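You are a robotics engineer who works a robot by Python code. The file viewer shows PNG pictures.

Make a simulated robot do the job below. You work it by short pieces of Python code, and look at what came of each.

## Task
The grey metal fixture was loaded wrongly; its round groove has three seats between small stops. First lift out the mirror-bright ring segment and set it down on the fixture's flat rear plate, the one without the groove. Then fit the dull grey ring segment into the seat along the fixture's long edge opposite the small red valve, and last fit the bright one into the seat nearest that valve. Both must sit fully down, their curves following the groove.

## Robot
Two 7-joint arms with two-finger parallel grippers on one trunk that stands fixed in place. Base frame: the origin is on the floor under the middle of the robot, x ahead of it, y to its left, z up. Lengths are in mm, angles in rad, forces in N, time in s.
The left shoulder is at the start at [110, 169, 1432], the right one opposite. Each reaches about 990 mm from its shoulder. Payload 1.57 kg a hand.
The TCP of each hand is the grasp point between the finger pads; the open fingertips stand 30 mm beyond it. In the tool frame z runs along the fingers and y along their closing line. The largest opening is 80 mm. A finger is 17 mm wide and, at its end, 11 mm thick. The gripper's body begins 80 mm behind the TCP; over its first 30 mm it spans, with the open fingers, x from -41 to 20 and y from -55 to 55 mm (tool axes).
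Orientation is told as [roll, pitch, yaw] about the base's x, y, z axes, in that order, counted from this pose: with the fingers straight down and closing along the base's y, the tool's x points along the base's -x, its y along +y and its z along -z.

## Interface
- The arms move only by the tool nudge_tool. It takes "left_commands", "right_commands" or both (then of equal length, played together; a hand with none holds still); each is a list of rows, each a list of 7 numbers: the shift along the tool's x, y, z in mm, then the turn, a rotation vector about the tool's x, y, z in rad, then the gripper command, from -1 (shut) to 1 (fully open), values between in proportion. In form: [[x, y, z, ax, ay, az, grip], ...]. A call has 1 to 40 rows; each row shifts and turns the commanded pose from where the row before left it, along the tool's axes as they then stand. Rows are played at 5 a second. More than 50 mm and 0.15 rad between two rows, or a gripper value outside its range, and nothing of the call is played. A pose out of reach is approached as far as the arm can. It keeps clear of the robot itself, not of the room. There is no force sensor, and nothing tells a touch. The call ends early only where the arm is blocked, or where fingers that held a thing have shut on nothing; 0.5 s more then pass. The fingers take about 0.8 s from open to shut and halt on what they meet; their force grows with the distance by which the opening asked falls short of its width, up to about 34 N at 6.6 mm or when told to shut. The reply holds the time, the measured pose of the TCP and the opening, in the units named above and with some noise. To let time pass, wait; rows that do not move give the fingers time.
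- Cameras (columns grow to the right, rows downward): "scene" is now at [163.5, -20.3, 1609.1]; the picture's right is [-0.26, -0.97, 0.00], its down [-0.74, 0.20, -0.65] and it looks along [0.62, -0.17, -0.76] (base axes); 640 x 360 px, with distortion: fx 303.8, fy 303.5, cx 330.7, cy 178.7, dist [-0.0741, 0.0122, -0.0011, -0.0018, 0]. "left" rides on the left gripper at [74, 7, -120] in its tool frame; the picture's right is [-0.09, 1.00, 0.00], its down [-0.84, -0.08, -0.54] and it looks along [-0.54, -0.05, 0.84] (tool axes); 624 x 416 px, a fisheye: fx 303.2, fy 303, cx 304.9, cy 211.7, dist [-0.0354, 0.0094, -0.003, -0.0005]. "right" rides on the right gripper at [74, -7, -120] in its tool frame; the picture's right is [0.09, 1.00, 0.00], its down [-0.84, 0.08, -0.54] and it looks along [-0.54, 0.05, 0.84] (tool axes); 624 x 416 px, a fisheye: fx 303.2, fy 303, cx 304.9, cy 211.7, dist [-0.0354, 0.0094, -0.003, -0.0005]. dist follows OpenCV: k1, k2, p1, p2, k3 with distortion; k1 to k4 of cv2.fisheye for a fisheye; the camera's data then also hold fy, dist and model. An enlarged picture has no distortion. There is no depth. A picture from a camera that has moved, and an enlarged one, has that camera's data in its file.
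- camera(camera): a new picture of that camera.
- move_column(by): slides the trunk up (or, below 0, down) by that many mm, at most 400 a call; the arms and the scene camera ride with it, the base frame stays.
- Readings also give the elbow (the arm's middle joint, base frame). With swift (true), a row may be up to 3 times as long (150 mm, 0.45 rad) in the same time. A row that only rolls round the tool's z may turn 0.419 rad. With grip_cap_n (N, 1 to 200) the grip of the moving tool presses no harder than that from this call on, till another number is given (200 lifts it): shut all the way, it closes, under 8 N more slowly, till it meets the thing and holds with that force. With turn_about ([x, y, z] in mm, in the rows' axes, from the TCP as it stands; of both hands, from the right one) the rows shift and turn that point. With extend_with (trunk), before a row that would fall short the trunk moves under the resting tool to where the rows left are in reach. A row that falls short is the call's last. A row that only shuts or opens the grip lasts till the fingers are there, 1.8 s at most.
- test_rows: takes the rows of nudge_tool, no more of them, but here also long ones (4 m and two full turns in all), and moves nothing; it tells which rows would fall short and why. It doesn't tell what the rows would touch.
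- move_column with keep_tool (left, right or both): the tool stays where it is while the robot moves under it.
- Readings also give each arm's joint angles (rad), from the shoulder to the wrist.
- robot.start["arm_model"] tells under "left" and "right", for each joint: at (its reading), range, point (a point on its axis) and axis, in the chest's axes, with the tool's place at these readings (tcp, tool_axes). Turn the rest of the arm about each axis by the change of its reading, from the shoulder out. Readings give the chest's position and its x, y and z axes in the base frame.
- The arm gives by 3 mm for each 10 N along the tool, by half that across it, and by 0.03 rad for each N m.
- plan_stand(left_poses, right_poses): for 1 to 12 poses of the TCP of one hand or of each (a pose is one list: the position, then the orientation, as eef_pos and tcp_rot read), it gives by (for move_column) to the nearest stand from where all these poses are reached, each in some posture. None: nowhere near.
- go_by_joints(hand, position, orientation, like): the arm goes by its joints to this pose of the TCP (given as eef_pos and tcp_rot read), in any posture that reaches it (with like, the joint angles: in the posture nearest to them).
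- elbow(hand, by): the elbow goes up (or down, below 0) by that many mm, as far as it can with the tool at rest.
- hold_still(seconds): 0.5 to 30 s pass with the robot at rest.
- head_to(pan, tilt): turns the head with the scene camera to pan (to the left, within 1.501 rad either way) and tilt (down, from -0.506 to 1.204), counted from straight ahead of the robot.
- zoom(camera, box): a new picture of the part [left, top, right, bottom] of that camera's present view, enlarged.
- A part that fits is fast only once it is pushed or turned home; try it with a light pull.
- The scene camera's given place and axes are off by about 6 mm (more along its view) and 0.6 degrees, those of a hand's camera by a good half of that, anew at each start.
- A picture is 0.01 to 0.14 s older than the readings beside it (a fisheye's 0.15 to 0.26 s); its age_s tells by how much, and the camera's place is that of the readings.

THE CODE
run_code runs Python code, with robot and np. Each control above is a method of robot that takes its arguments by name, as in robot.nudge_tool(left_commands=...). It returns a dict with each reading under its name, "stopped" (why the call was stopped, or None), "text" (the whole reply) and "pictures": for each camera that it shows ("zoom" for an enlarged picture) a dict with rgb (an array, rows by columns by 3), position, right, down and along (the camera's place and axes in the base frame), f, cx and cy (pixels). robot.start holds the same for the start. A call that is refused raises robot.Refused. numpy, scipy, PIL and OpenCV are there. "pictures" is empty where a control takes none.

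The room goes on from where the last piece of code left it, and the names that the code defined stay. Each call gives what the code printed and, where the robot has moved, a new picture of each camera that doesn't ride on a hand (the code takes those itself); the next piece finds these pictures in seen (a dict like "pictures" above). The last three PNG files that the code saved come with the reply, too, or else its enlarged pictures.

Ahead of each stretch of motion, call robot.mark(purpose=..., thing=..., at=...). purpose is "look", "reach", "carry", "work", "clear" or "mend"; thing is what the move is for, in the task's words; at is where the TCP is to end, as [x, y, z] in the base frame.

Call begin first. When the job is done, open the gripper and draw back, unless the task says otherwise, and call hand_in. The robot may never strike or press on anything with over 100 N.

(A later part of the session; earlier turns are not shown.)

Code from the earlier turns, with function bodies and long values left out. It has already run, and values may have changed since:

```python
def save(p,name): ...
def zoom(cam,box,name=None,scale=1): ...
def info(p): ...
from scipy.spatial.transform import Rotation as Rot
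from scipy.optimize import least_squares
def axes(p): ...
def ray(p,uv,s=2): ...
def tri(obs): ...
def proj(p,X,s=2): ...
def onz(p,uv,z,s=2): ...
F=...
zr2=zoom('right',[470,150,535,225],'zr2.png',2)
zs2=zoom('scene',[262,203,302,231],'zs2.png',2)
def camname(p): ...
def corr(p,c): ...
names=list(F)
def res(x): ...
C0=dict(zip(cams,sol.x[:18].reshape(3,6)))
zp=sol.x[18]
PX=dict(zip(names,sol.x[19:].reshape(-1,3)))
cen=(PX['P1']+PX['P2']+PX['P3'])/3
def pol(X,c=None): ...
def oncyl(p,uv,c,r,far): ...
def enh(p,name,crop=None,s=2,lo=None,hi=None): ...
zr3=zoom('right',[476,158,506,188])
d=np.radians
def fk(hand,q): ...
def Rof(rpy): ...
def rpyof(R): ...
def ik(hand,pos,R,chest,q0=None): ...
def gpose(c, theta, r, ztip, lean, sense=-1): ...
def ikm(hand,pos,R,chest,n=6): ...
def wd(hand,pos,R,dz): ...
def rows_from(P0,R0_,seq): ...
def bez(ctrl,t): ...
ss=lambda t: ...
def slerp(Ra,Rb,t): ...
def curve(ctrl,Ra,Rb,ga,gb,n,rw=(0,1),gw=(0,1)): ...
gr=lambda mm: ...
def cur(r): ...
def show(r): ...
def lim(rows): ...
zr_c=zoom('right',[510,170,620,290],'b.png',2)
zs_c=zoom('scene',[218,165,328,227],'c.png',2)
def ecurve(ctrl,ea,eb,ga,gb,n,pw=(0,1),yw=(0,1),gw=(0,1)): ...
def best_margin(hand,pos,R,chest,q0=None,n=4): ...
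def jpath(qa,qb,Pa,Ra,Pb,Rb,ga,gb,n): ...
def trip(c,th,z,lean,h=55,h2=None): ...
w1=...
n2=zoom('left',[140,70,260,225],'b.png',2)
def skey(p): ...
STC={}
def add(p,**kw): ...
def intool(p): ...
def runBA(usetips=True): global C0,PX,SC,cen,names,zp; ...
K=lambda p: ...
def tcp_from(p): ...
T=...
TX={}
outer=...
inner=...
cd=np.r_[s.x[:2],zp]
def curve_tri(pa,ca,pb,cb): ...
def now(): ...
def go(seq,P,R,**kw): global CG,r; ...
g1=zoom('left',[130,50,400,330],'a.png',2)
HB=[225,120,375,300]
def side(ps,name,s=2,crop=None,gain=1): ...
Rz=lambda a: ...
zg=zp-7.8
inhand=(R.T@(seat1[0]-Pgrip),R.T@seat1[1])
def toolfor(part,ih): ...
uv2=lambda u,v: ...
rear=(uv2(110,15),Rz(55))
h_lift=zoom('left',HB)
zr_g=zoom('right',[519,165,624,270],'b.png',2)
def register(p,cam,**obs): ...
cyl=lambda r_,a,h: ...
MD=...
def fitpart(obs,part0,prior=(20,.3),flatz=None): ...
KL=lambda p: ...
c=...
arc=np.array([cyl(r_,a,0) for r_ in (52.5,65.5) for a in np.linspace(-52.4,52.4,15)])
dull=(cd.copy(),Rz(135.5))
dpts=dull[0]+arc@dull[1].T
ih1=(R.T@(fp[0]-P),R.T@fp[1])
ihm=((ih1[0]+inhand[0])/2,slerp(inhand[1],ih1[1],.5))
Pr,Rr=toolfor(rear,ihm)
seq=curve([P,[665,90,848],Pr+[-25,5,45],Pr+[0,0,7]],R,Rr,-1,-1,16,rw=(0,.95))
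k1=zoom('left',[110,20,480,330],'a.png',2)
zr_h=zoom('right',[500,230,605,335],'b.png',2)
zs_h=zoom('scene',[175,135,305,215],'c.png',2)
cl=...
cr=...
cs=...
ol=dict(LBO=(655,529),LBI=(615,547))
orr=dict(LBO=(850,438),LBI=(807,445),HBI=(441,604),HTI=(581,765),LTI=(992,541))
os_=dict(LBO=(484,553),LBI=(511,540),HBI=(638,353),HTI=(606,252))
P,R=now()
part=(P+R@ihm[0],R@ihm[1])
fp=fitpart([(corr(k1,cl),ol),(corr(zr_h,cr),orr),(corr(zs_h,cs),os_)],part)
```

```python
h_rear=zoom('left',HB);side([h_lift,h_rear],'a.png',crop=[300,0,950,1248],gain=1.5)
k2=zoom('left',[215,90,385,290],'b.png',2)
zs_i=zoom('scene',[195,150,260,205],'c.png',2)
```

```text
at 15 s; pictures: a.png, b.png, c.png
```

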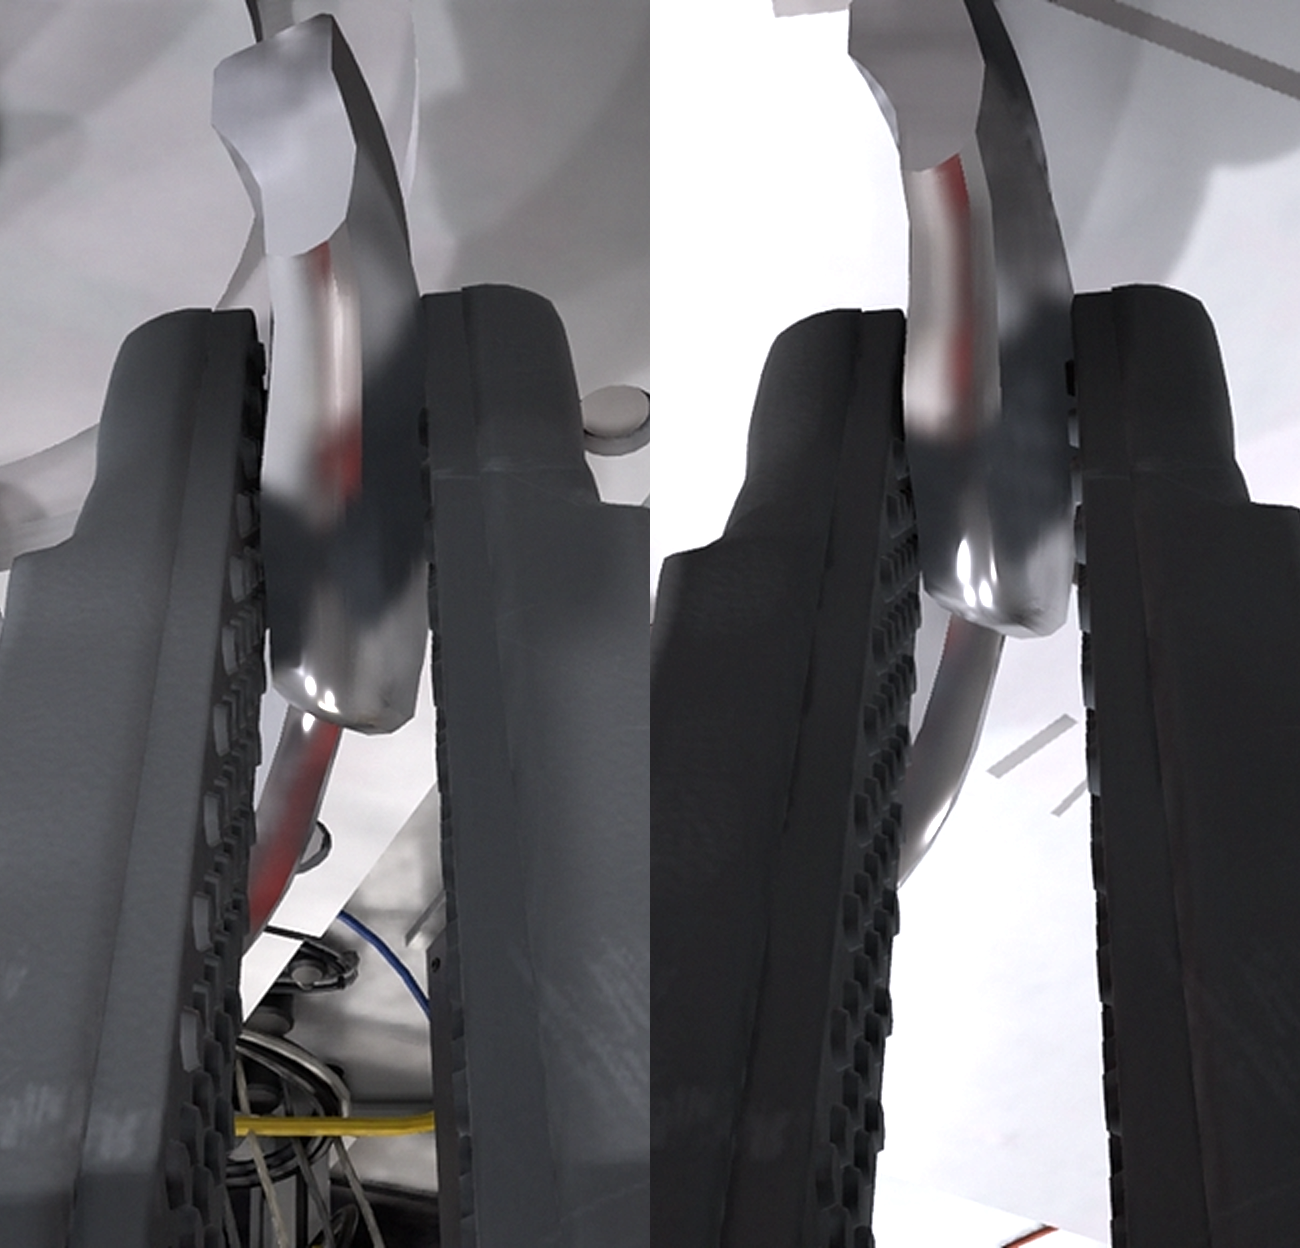

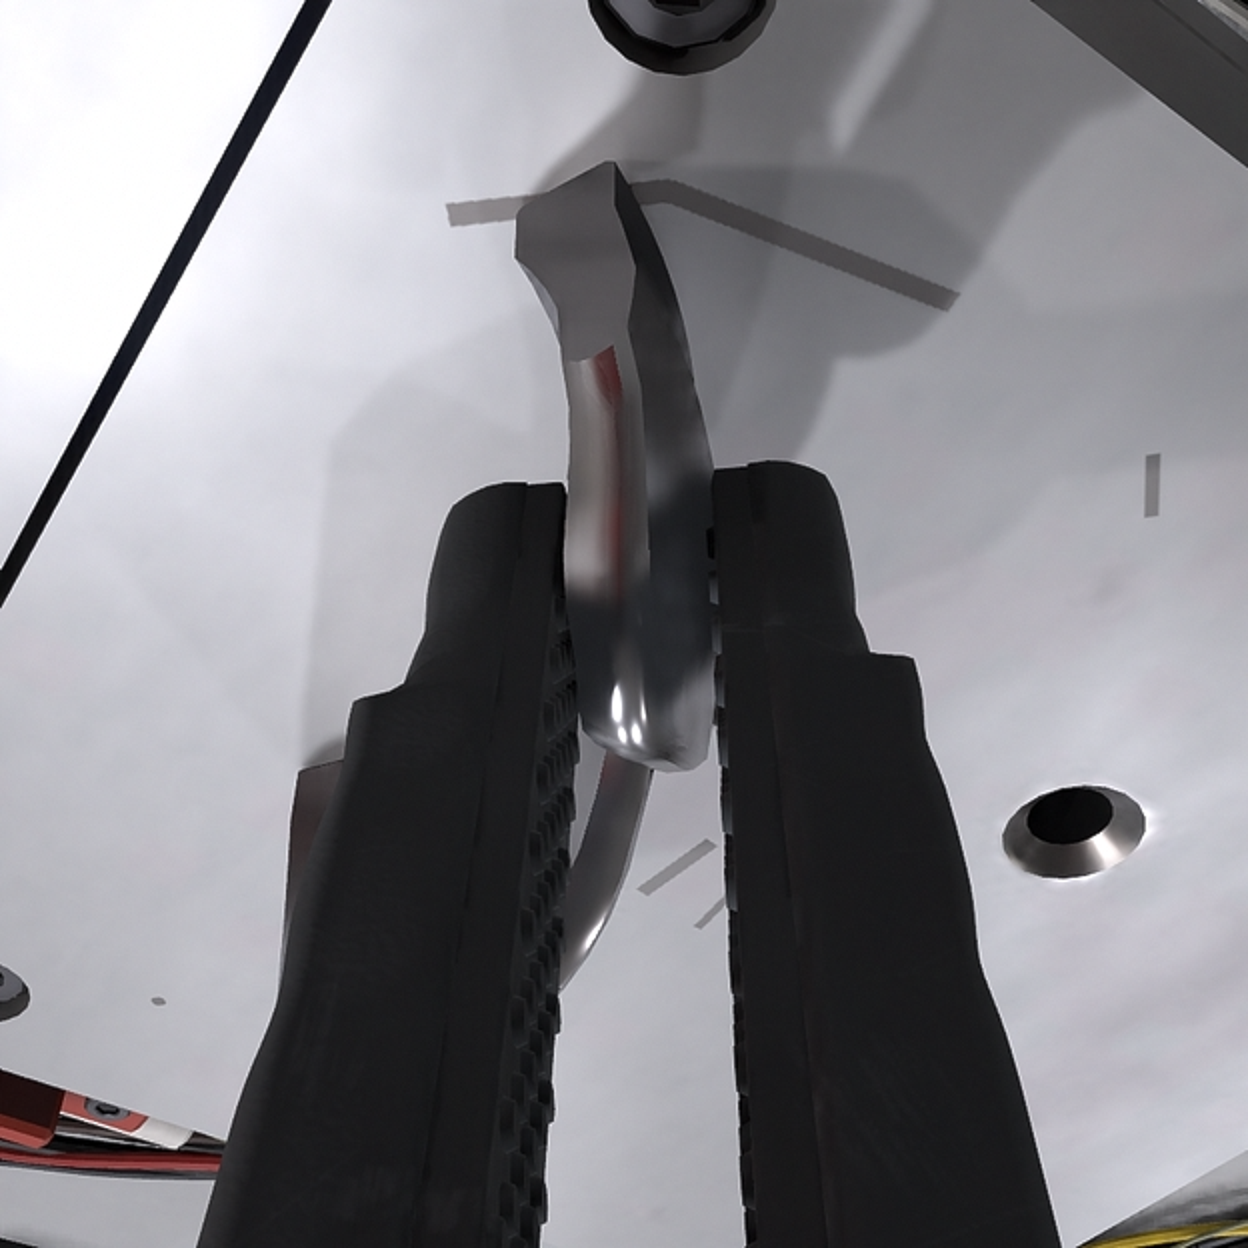

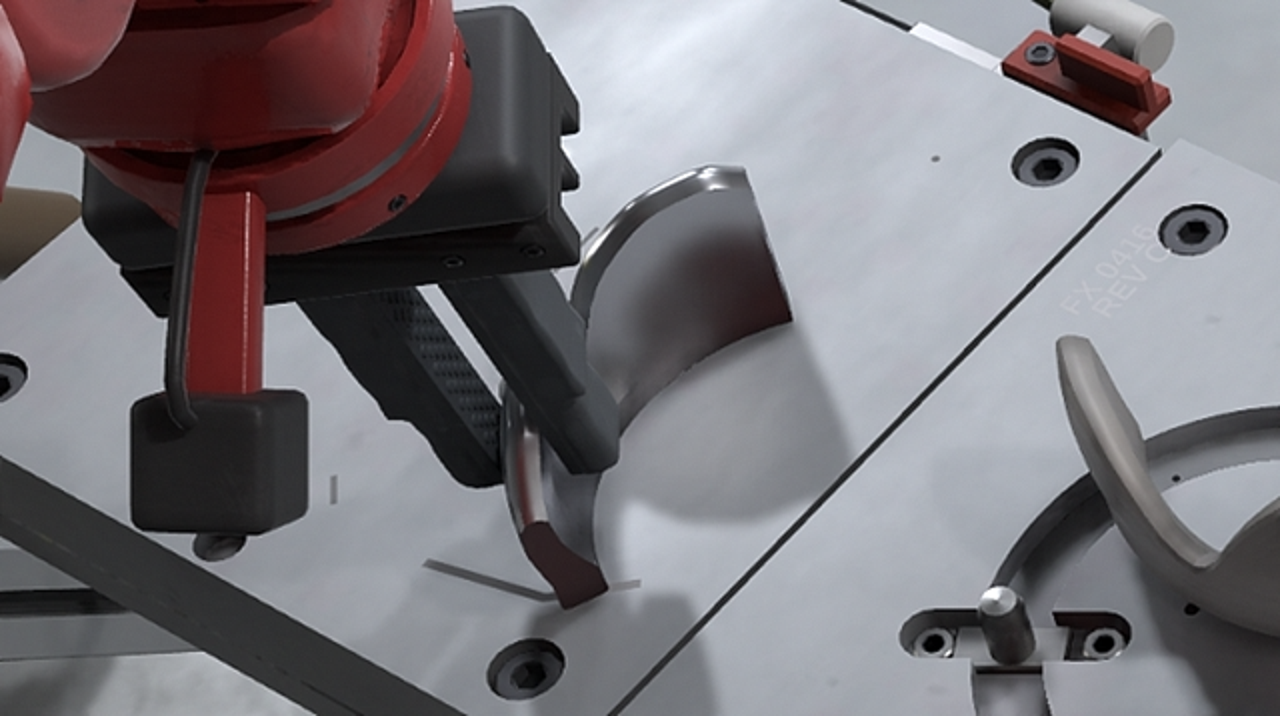

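```python
print('dull LBO now',onz(corr(zs_h,cs),(1093,565),zp+.2),'was',TX['LBO'])
P,R=now()
def trip2(c,th,z,lean,h,h2): return [(*gpose(c,th,60.5,z+h,lean),0),(*gpose(c,th,60.5,z,lean),0),(*gpose(c,th,60.5,z+h2,lean),0)]
for th in [106,109]:
  for l2 in [6,8,10]:
    seq=[(P+[0,0,45],R,0)]+trip2(cd,th,zp+15,l2,55,22)+trip2(cen,th,zg+15,l2,30,50)+[(P+[0,0,45],R,0)]
    print(th,l2,robot.test_rows(left_commands=rows_from(P,R,seq))['text'])
```

```text
dull LBO now [689.37 -39.15 761.02] was [689.7  -39.36 761.01]
106 6 every row is in reach
106 8 every row is in reach
106 10 every row is in reach
109 6 every row is in reach
109 8 every row is in reach
109 10 every row is in reach
at 15 s; pictures: scene
```

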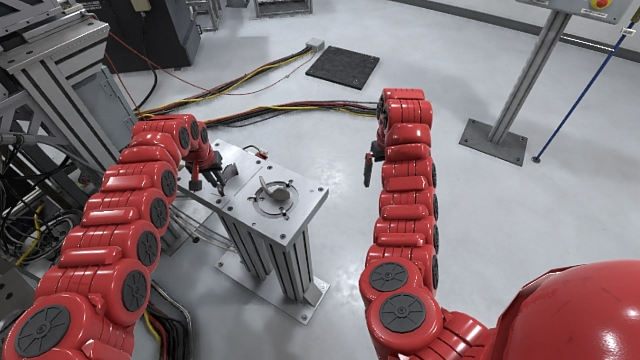

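```python
Prel,Rrel=P,R
robot.mark(purpose='clear',thing='mirror-bright ring segment',at=[float(v) for v in P+[0,0,45]])
G30=gr(30)
r=robot.nudge_tool(left_commands=[[0,0,0,0,0,0,G30]]);show(r)
k3=zoom('left',[215,90,385,290]);side([k2,k3],'a.png',crop=[280,100,930,1100],gain=1.2)
zr_j=zoom('right',[500,230,605,335]);zs_j=zoom('scene',[175,135,305,215])
print(now()[0])
side([zr_h,zr_j],'b.png',crop=[380,380,1080,830])
```

```text
{'stopped': None, 'time_s': 16.3, 'left_eef_pos': [764.7, 148.9, 813.5], 'left_tcp_rot': [-0.023, -0.233, -0.09], 'left_opening': 30.2, 'left_joint angles': [0.433, 0.506, -0.304, 0.002, -0.028, -0.431, 0.079], 'left_elbow': [514.4, 192.4, 1100.4], 'right_eef_pos': [647.5, -296.3, 834.2], 'chest position': [3.6, 0.4, 1196.0]}
[764.35 149.42 813.58]
at 16 s; pictures: scene, a.png, b.png
```

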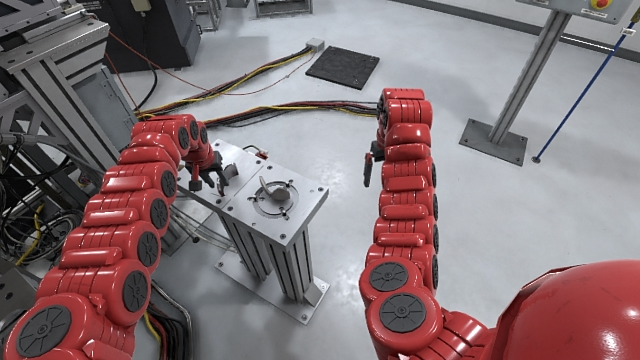

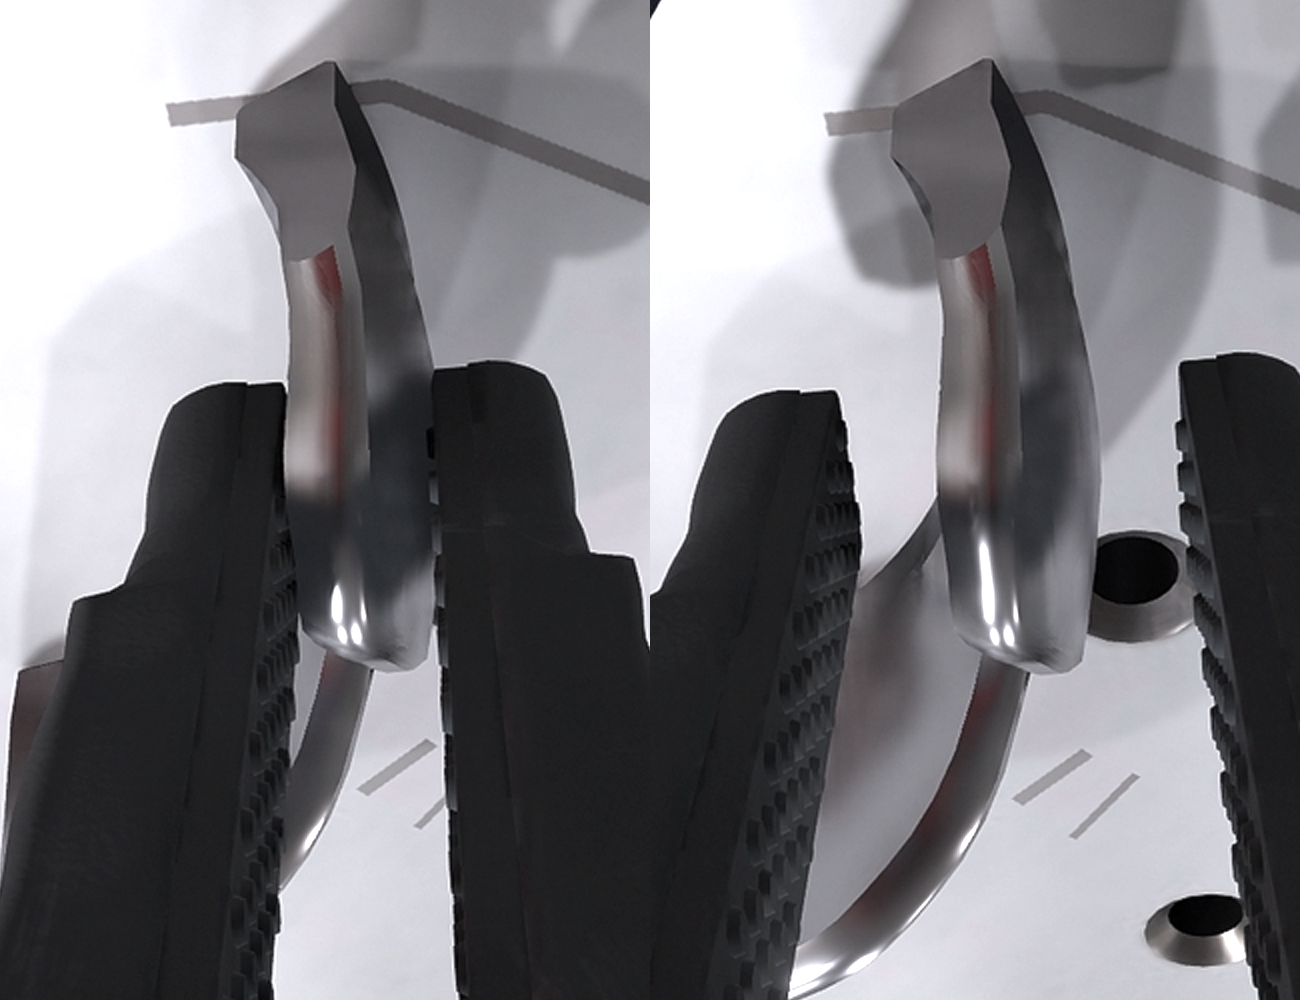

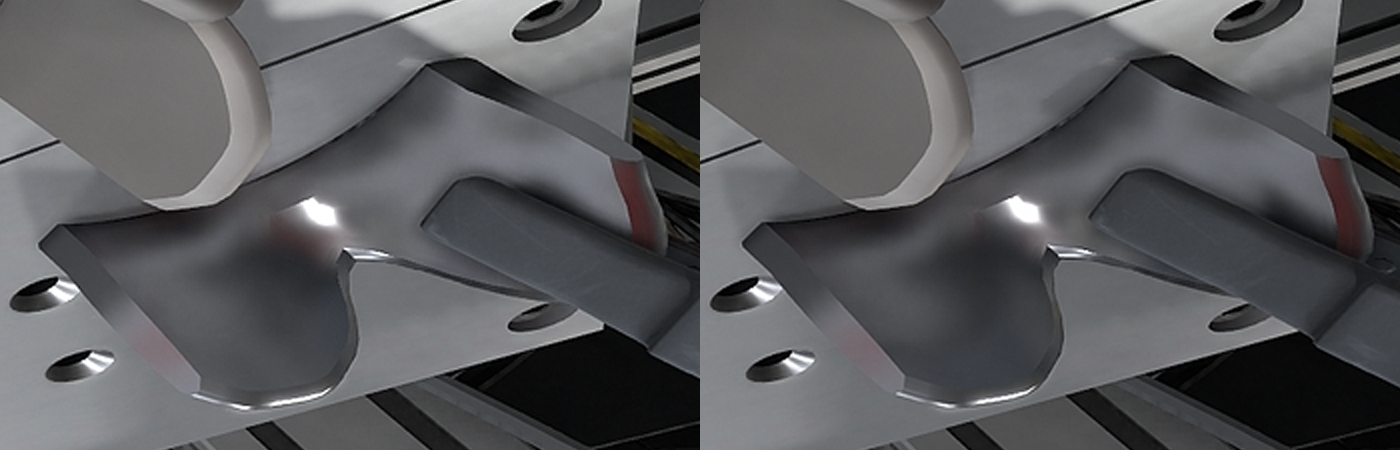

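```python
P,R=now()
Pd,Rd=gpose(cd,108,60.5,zp+16,8);Pdp=Pd+[0,0,52]
robot.mark(purpose='reach',thing='dull grey ring segment',at=[float(v) for v in Pd])
seq=curve([P,P+[-5,0,55],P+[-8,-5,65],Pdp+[0,30,20],Pdp],R,Rd,G30,G30,13,rw=(.3,1))
for s_ in seq:print(s_[0])
go(seq,P,R)
m1=zoom('left',[120,20,440,300],'a.png',2);m2=zoom('left',[215,70,365,220],'b.png',2)
zs_k=zoom('scene',[195,145,325,227],'c.png',2)
```

```text
[764.09 149.41 816.46]
[763.31 149.29 824.46]
[761.92 148.45 836.61]
[759.35 144.65 851.38]
[754.75 133.5  864.24]
[749.11 116.35 870.74]
[743.63  97.51 872.83]
[738.72  78.88 872.4 ]
[734.64  61.6  870.36]
[731.63  46.7  867.2 ]
[729.85  35.18 863.45]
[729.21  27.94 860.03]
[729.15  25.48 858.52]
{'stopped': None, 'time_s': 19.3, 'left_eef_pos': [728.1, 24.8, 857.3], 'left_tcp_rot': [0.005, -0.141, 0.305], 'left_opening': 30.2, 'left_joint angles': [0.164, 0.532, -0.295, 0.017, -0.084, -0.518, 0.73], 'left_elbow': [512.1, 88.0, 1132.2], 'right_eef_pos': [647.5, -296.7, 834.1], 'chest position': [3.6, -0.2, 1196.0]}
tcp [727.06  24.36 858.01] err [-2.09 -1.11 -0.52] rot err deg [ 0.26  0.1  -0.32]
at 19 s; pictures: scene, a.png, b.png, c.png
```

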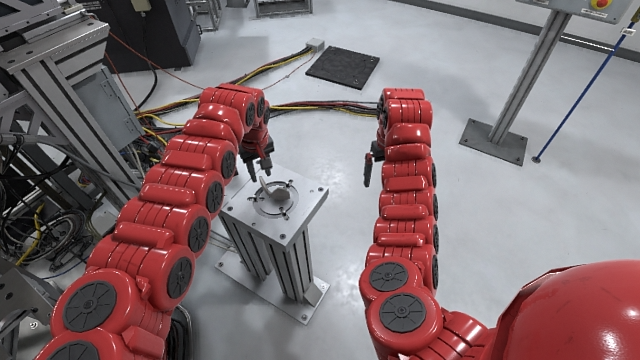

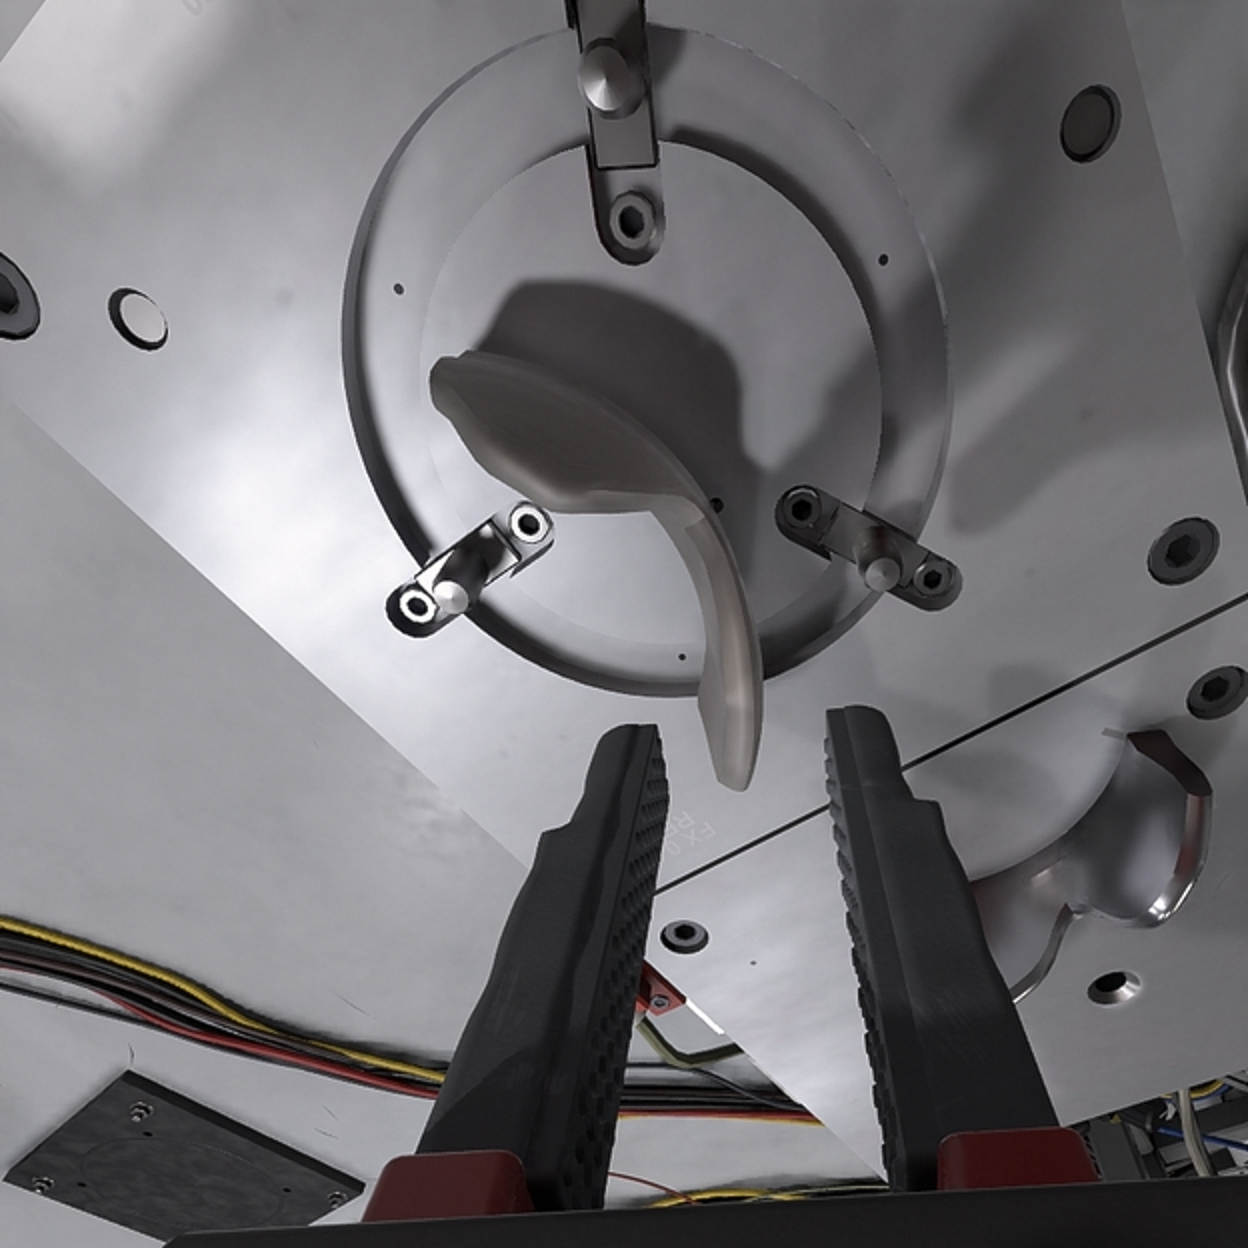

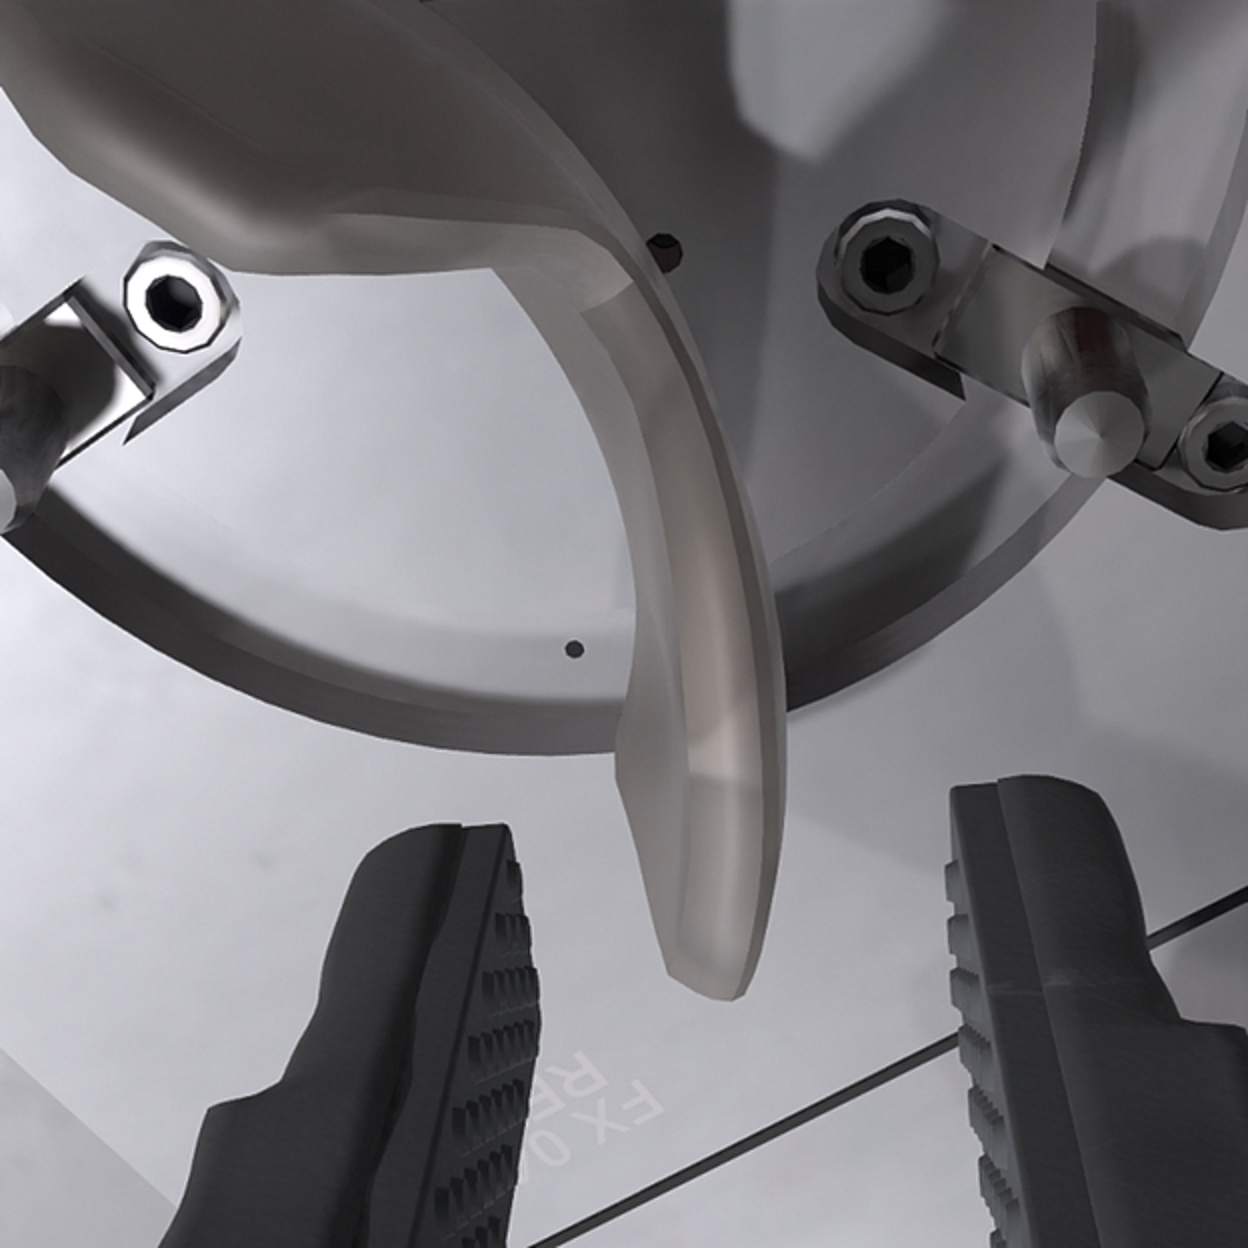

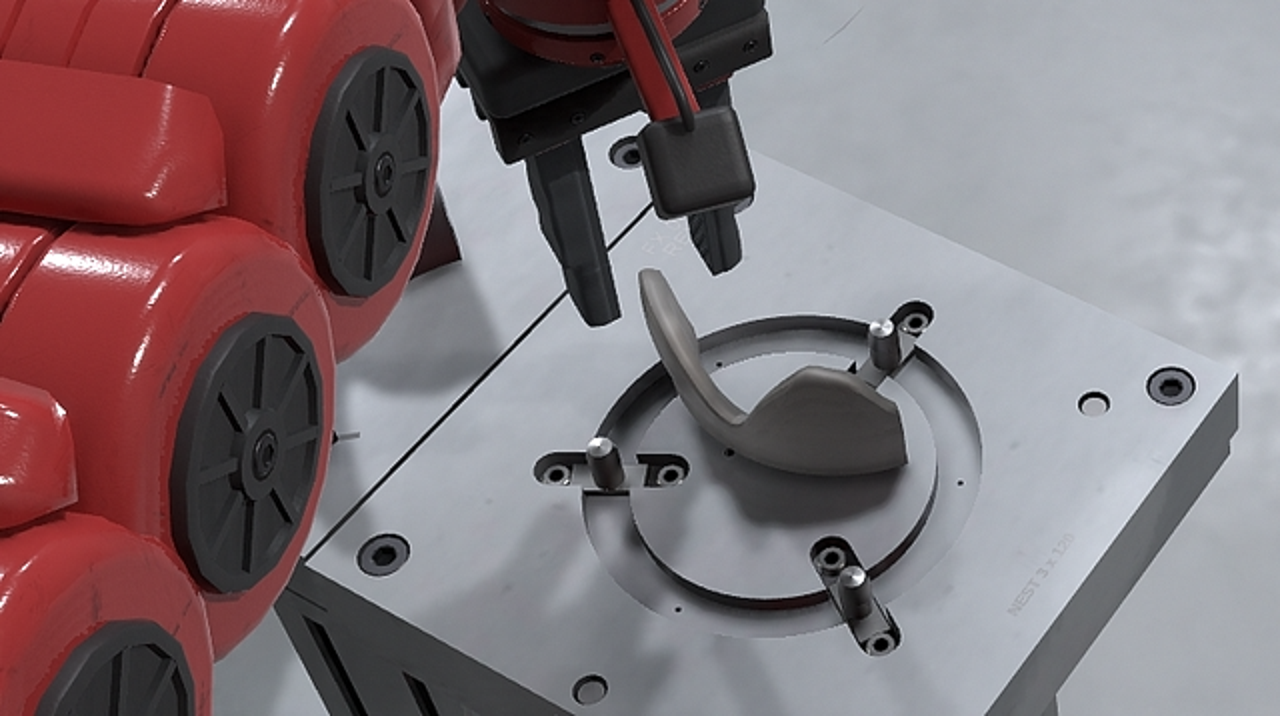

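```python
for p in [m1,k1,g1]: STC[skey(p)]='left'
STC[skey(zs_k)]='scene'
add(m1,P1=(604,80),P2=(451,597),W1=(1090,123),W2=(138,319),d1=(399,289),d4=(883,260),D=(1183,551),E=(685,936),h1=(1114,987),Fs=(1219,691))
add(m2,P3=(1099,435),d2=(574,649),d3=(663,253))
add(k1,D=(485,299),Fs=(683,451),P3=(158,489),d3=(12,483),C=(258,821),E=(392,865),h3=(844,802),H=(1129,761))
add(g1,d1=(310,212),P1=(737,453),D=(779,979),h2=(244,1074),h4=(246,1148),G=(47,1193))
add(zs_k,d4=(678,609),d1=(960,483),d2=(719,364),d3=(729,452),P1=(852,576),P2=(881,328),P3=(599,447),D=(383,554),W1=(590,689),W2=(1094,404),B=(1171,386))
runBA(True);zg=zp-7.8
for k in ['P1','P2','P3','d1','d2','d4']:print(k,pol(PX[k]))
q=K(m1)
Oo=np.array([onz(q,u,zp) for u in [(342,340),(375,180),(470,68),(380,500),(560,673),(660,696),(820,655),(953,400),(900,190),(760,56)]])
Ii=np.array([onz(q,u,zp) for u in [(560,154),(700,152),(800,220),(865,325),(882,420),(435,270)]])
s=least_squares(lambda x:np.r_[np.hypot(*(Oo[:,:2]-x[:2]).T)-x[2],np.hypot(*(Ii[:,:2]-x[:2]).T)-x[3]],[700,0,66,50]);print('groove',s.x,s.fun)
for u in [(1045,266),(1180,340),(963,400)]:
    X=onz(K(m2),u,zp);print('slot',(Rz(-75)@(X-cen))[:2])
for k,o in T.items(): pass
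T={'LBO':[(zs2,(975,573)),(zr3,(354,455)),(n2,(661,164)),(zr_c,(203,537)),(zs_c,(846,382)),(g1,(334,367))],
'LBI':[(zr3,(309,565)),(n2,(580,214))],'LTI':[(zr3,(558,653)),(n2,(538,332)),(g1,(239,505))],
'HBI':[(zr2,(396,905)),(n2,(500,881)),(zr_c,(256,768)),(m2,(617,750))],
'HTI':[(zr2,(660,1088)),(n2,(433,1156)),(zr_c,(437,902)),(zs2,(335,77)),(m2,(668,973))]}
outer2=outer+[(m2,u) for u in [(425,0),(520,88),(600,182),(650,258),(700,358)]]
inner2=inner+[(m2,u) for u in [(492,269),(560,365),(610,470),(634,570)]]
O=np.array([onz(K(p),u,zp) for p,u in outer2]);I=np.array([onz(K(p),u,zp) for p,u in inner2])
s=least_squares(lambda x:np.r_[np.hypot(*(O[:,:2]-x[:2]).T)-x[2],np.hypot(*(I[:,:2]-x[:2]).T)-x[3]],[750,-40,64,52],loss='soft_l1',f_scale=.3)
print(s.x,s.fun);cd=np.r_[s.x[:2],zp]
for k,o in T.items():
    TX[k],e=tri([(K(p),u) for p,u in o]);print(k,TX[k],pol(TX[k],cd),np.array(e))
print('station offset world',K(m1)['position']-KL(m1)['position'])
```

```text
cost 196.52249402447512 rms px 4.881336576117531 zp 759.6168440824441 cen [697.06   0.48 771.67]
scene [-6.68 -0.84 -4.36] [-0.36  0.21 -0.1 ]
right [ 1.8  -0.64 -8.87] [-0.3   0.18  0.16]
left [ 1.33 -0.1   2.5 ] [-0.45 -0.08 -0.05]
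[[-0.06 -0.01 -0.02 -0.01 -0.01 -0.02]
 [-0.02 -0.02 -0.08  0.01 -0.    0.01]
 [ 0.2   0.05  0.14 -0.02  0.02 -0.02]
 [-0.15 -0.07 -0.24  0.01 -0.01  0.03]
 [ 0.12  0.26  0.26 -0.04  0.09 -0.02]
 [-0.34 -0.31 -0.9   0.05 -0.09 -0.03]
 [ 0.13 -1.61  0.41  0.02  0.    0.02]
 [ 1.45  0.19 -0.33  0.   -0.08  0.3 ]
 [-0.05  0.19  0.42  0.    0.01  0.01]
 [-0.27 -0.04 -0.17 -0.02  0.05 -0.05]
 [ 0.04  0.02  0.07 -0.    0.01  0.  ]]
tip [  8.54 -40.38  29.5 ]tip [ -7.89 -40.53  29.5 ]tip [ 8.34 40.85 29.5 ]tip [-8.19 40.76 29.5 ]tip [  8.34 -17.45  29.5 ]tip [ -7.79 -17.65  29.5 ]tip [ 8.43 18.06 29.5 ]
P1 [  58.57 -165.11   12.32]
P2 [ 58.42 -45.11  11.87]
P3 [58.49 74.76 11.99]
d1 [  58.   -105.21   -7.67]
d2 [57.78 14.94 -7.63]
d4 [ 57.89 134.9   -7.83]
groove [696.97   0.35  65.73  50.12] [-0.22  0.18  0.22 -0.29 -0.64 -0.26  0.98  0.1   0.02 -0.09  0.01 -0.11 -0.76 -0.4   0.36  0.9 ]
slot [49.79  7.28]
slot [64.45  7.23]
slot [49.46 -6.6 ]
[751.31 -32.01  63.57  53.22] [-0.2   0.49  0.32 -0.22 -0.36 -0.77 -0.18  0.13  0.86  1.41  0.59 -0.28 -0.27 -0.04  0.1   0.16  0.34 -0.09 -0.2  -0.2  -0.02  0.77  0.19  0.19
  0.03  0.49  0.35  0.05 -0.05 -2.28 -1.83 -1.06 -0.34]
LBO [688.3  -39.86 759.94] [  63.5  -172.9     0.32] [0.11 0.15 0.04 0.47 0.35 0.05]
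LBI [698.08 -38.88 759.61] [  53.67 -172.65   -0.01] [0.03 0.03]
LTI [692.15 -39.18 788.89] [  59.59 -173.1    29.27] [0.23 0.16 0.14]
HBI [757.61  21.2  760.59] [53.59 83.25  0.97] [0.25 0.33 1.05 1.  ]
HTI [756.39  26.61 801.25] [58.84 85.06 41.63] [0.36 0.3  0.17 0.33 0.25]
station offset world [-0.38  1.39  0.4 ]
at 19 s; pictures: none, as the robot has not moved
```

```python
for k in names:
    keep=[]
    for p,uv in F[k]:
        e=proj(K(p),PX[k])[0]-uv
        if np.linalg.norm(e)*min(1,1200/p['f'])>2.5: print(k,skey(p),uv,e)
        if np.linalg.norm(e)<8: keep.append((p,uv))
    F[k]=keep
print(proj(K(m1),PX['h3']))
add(m1,h3=(1114,987))
runBA(True);zg=zp-7.8
for k in ['P1','P2','P3','d1','d2','d4']:print(k,pol(PX[k]))
O=np.array([onz(K(p),u,zp) for p,u in outer2]);I=np.array([onz(K(p),u,zp) for p,u in inner])
s=least_squares(lambda x:np.r_[np.hypot(*(O[:,:2]-x[:2]).T)-62.9,np.hypot(*(I[:,:2]-x[:2]).T)-52.7],[750,-40],loss='soft_l1',f_scale=.3)
print(s.x,s.fun);cd=np.r_[s.x[:2],zp]
for k,o in T.items():
    TX[k],e=tri([(K(p),u) for p,u in o]);print(k,TX[k],pol(TX[k],cd),np.array(e))
for p in [w1,g1,k1,m1]:print('station offset world',K(p)['position']-KL(p)['position'])
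```

```text
A (np.float64(545.0), np.float64(359.4), np.float64(1295.1)) (350, 18) [-1.11 -5.36]
P1 (np.float64(639.4), np.float64(3.2), np.float64(966.6)) (604, 80) [ 2.28 -2.59]
P2 (np.float64(573.5), np.float64(-304.2), np.float64(1103.2)) (188, 843) [3.   3.27]
P3 (np.float64(573.5), np.float64(-304.2), np.float64(1103.2)) (629, 781) [-0.99  4.72]
h1 (np.float64(639.4), np.float64(3.2), np.float64(966.6)) (1114, 987) [-46.95 -81.38]
d3 (np.float64(601.9), np.float64(-83.5), np.float64(949.5)) (834, 718) [-3.06  1.13]
[[1114.03  987.97]]
cost 71.3554453168694 rms px 0.6440740528967952 zp 759.6020935673738 cen [697.08   0.45 771.65]
scene [-6.96 -0.77 -4.41] [-0.36  0.23 -0.1 ]
right [ 1.82 -0.56 -8.97] [-0.29  0.16  0.15]
left [ 1.28 -0.19  2.45] [-0.48 -0.07 -0.04]
[[-0.08 -0.01  0.   -0.01 -0.01 -0.02]
 [-0.01 -0.02 -0.09  0.01 -0.    0.02]
 [ 0.22  0.07  0.14 -0.01  0.01 -0.02]
 [-0.17 -0.09 -0.24  0.01 -0.01  0.03]
 [ 0.12  0.24  0.27 -0.04  0.08 -0.03]
 [-0.33 -0.32 -0.91  0.05 -0.1  -0.03]
 [ 0.12 -1.6   0.4   0.02  0.    0.03]
 [ 1.29  0.19 -0.46 -0.02 -0.05  0.32]
 [-0.05  0.21  0.5   0.    0.    0.01]
 [-0.29 -0.04 -0.13 -0.02  0.05 -0.05]
 [ 0.05  0.02  0.06 -0.    0.01  0.  ]]
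tip [  8.57 -40.4   29.5 ]tip [ -7.87 -40.55  29.5 ]tip [ 8.37 40.84 29.5 ]tip [-8.18 40.75 29.5 ]tip [  8.36 -17.47  29.5 ]tip [ -7.77 -17.67  29.5 ]tip [ 8.45 18.05 29.5 ]
P1 [  58.58 -165.11   12.31]
P2 [ 58.42 -45.13  11.86]
P3 [58.52 74.75 11.98]
d1 [  58.   -105.21   -7.69]
d2 [57.83 14.94 -7.67]
d4 [ 57.92 134.91  -7.79]
[750.75 -31.53] [-0.03  0.58  0.32 -0.28 -0.45 -0.54 -0.06  0.18  0.84  1.35  0.49 -0.12 -0.22 -0.05  0.03  0.05  0.28 -0.19 -0.31 -0.3  -0.1   0.68 -0.03 -0.08
 -0.25  0.5   0.33 -0.07 -0.25]
LBO [688.31 -39.9  759.92] [  62.99 -172.37    0.32] [0.12 0.15 0.04 0.46 0.35 0.06]
LBI [698.1  -38.92 759.58] [  53.16 -172.01   -0.02] [0.03 0.03]
LTI [692.16 -39.23 788.88] [  59.09 -172.52   29.28] [0.24 0.16 0.15]
HBI [757.66  21.18 760.55] [53.16 82.52  0.95] [0.25 0.33 1.05 1.04]
HTI [756.41  26.56 801.24] [58.37 84.43 41.63] [0.35 0.3  0.18 0.35 0.29]
station offset world [-0.42 -0.69 -1.44]
station offset world [ 0.22 -0.22  0.05]
station offset world [ 0.49 -0.14 -0.19]
station offset world [-0.43  1.22  0.5 ]
at 19 s; pictures: none, as the robot has not moved
```

```python
P,R=now();P=P+(K(m1)['position']-KL(m1)['position'])
Pd,Rd=gpose(cd,107,60.2,zp+16,8)
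robot.mark(purpose='reach',thing='dull grey ring segment',at=[float(v) for v in Pd])
go(curve([P,Pd+[0,0,35],Pd],R,Rd,G30,gr(25),7),P,R)
DB=[120,40,420,300];RB=[515,180,620,285];SB=[218,165,328,227]
e1=zoom('left',DB,'a.png',2);zr_l=zoom('right',RB,'b.png',2);zs_l=zoom('scene',SB,'c.png',2)
```

```text
{'stopped': None, 'time_s': 22.3, 'left_eef_pos': [730.6, 25.1, 804.5], 'left_tcp_rot': [0.0, -0.145, 0.299], 'left_opening': 23.9, 'left_joint angles': [0.059, 0.506, -0.22, 0.002, -0.115, -0.473, 0.689], 'left_elbow': [516.1, 82.6, 1100.4], 'right_eef_pos': [647.5, -296.6, 834.1], 'chest position': [3.6, -0.1, 1196.0]}
tcp [730.03  24.71 805.82] err [ 0.88 -0.11  0.51] rot err deg [ 0.02 -0.35  0.1 ]
at 22 s; pictures: scene, a.png, b.png, c.png
```

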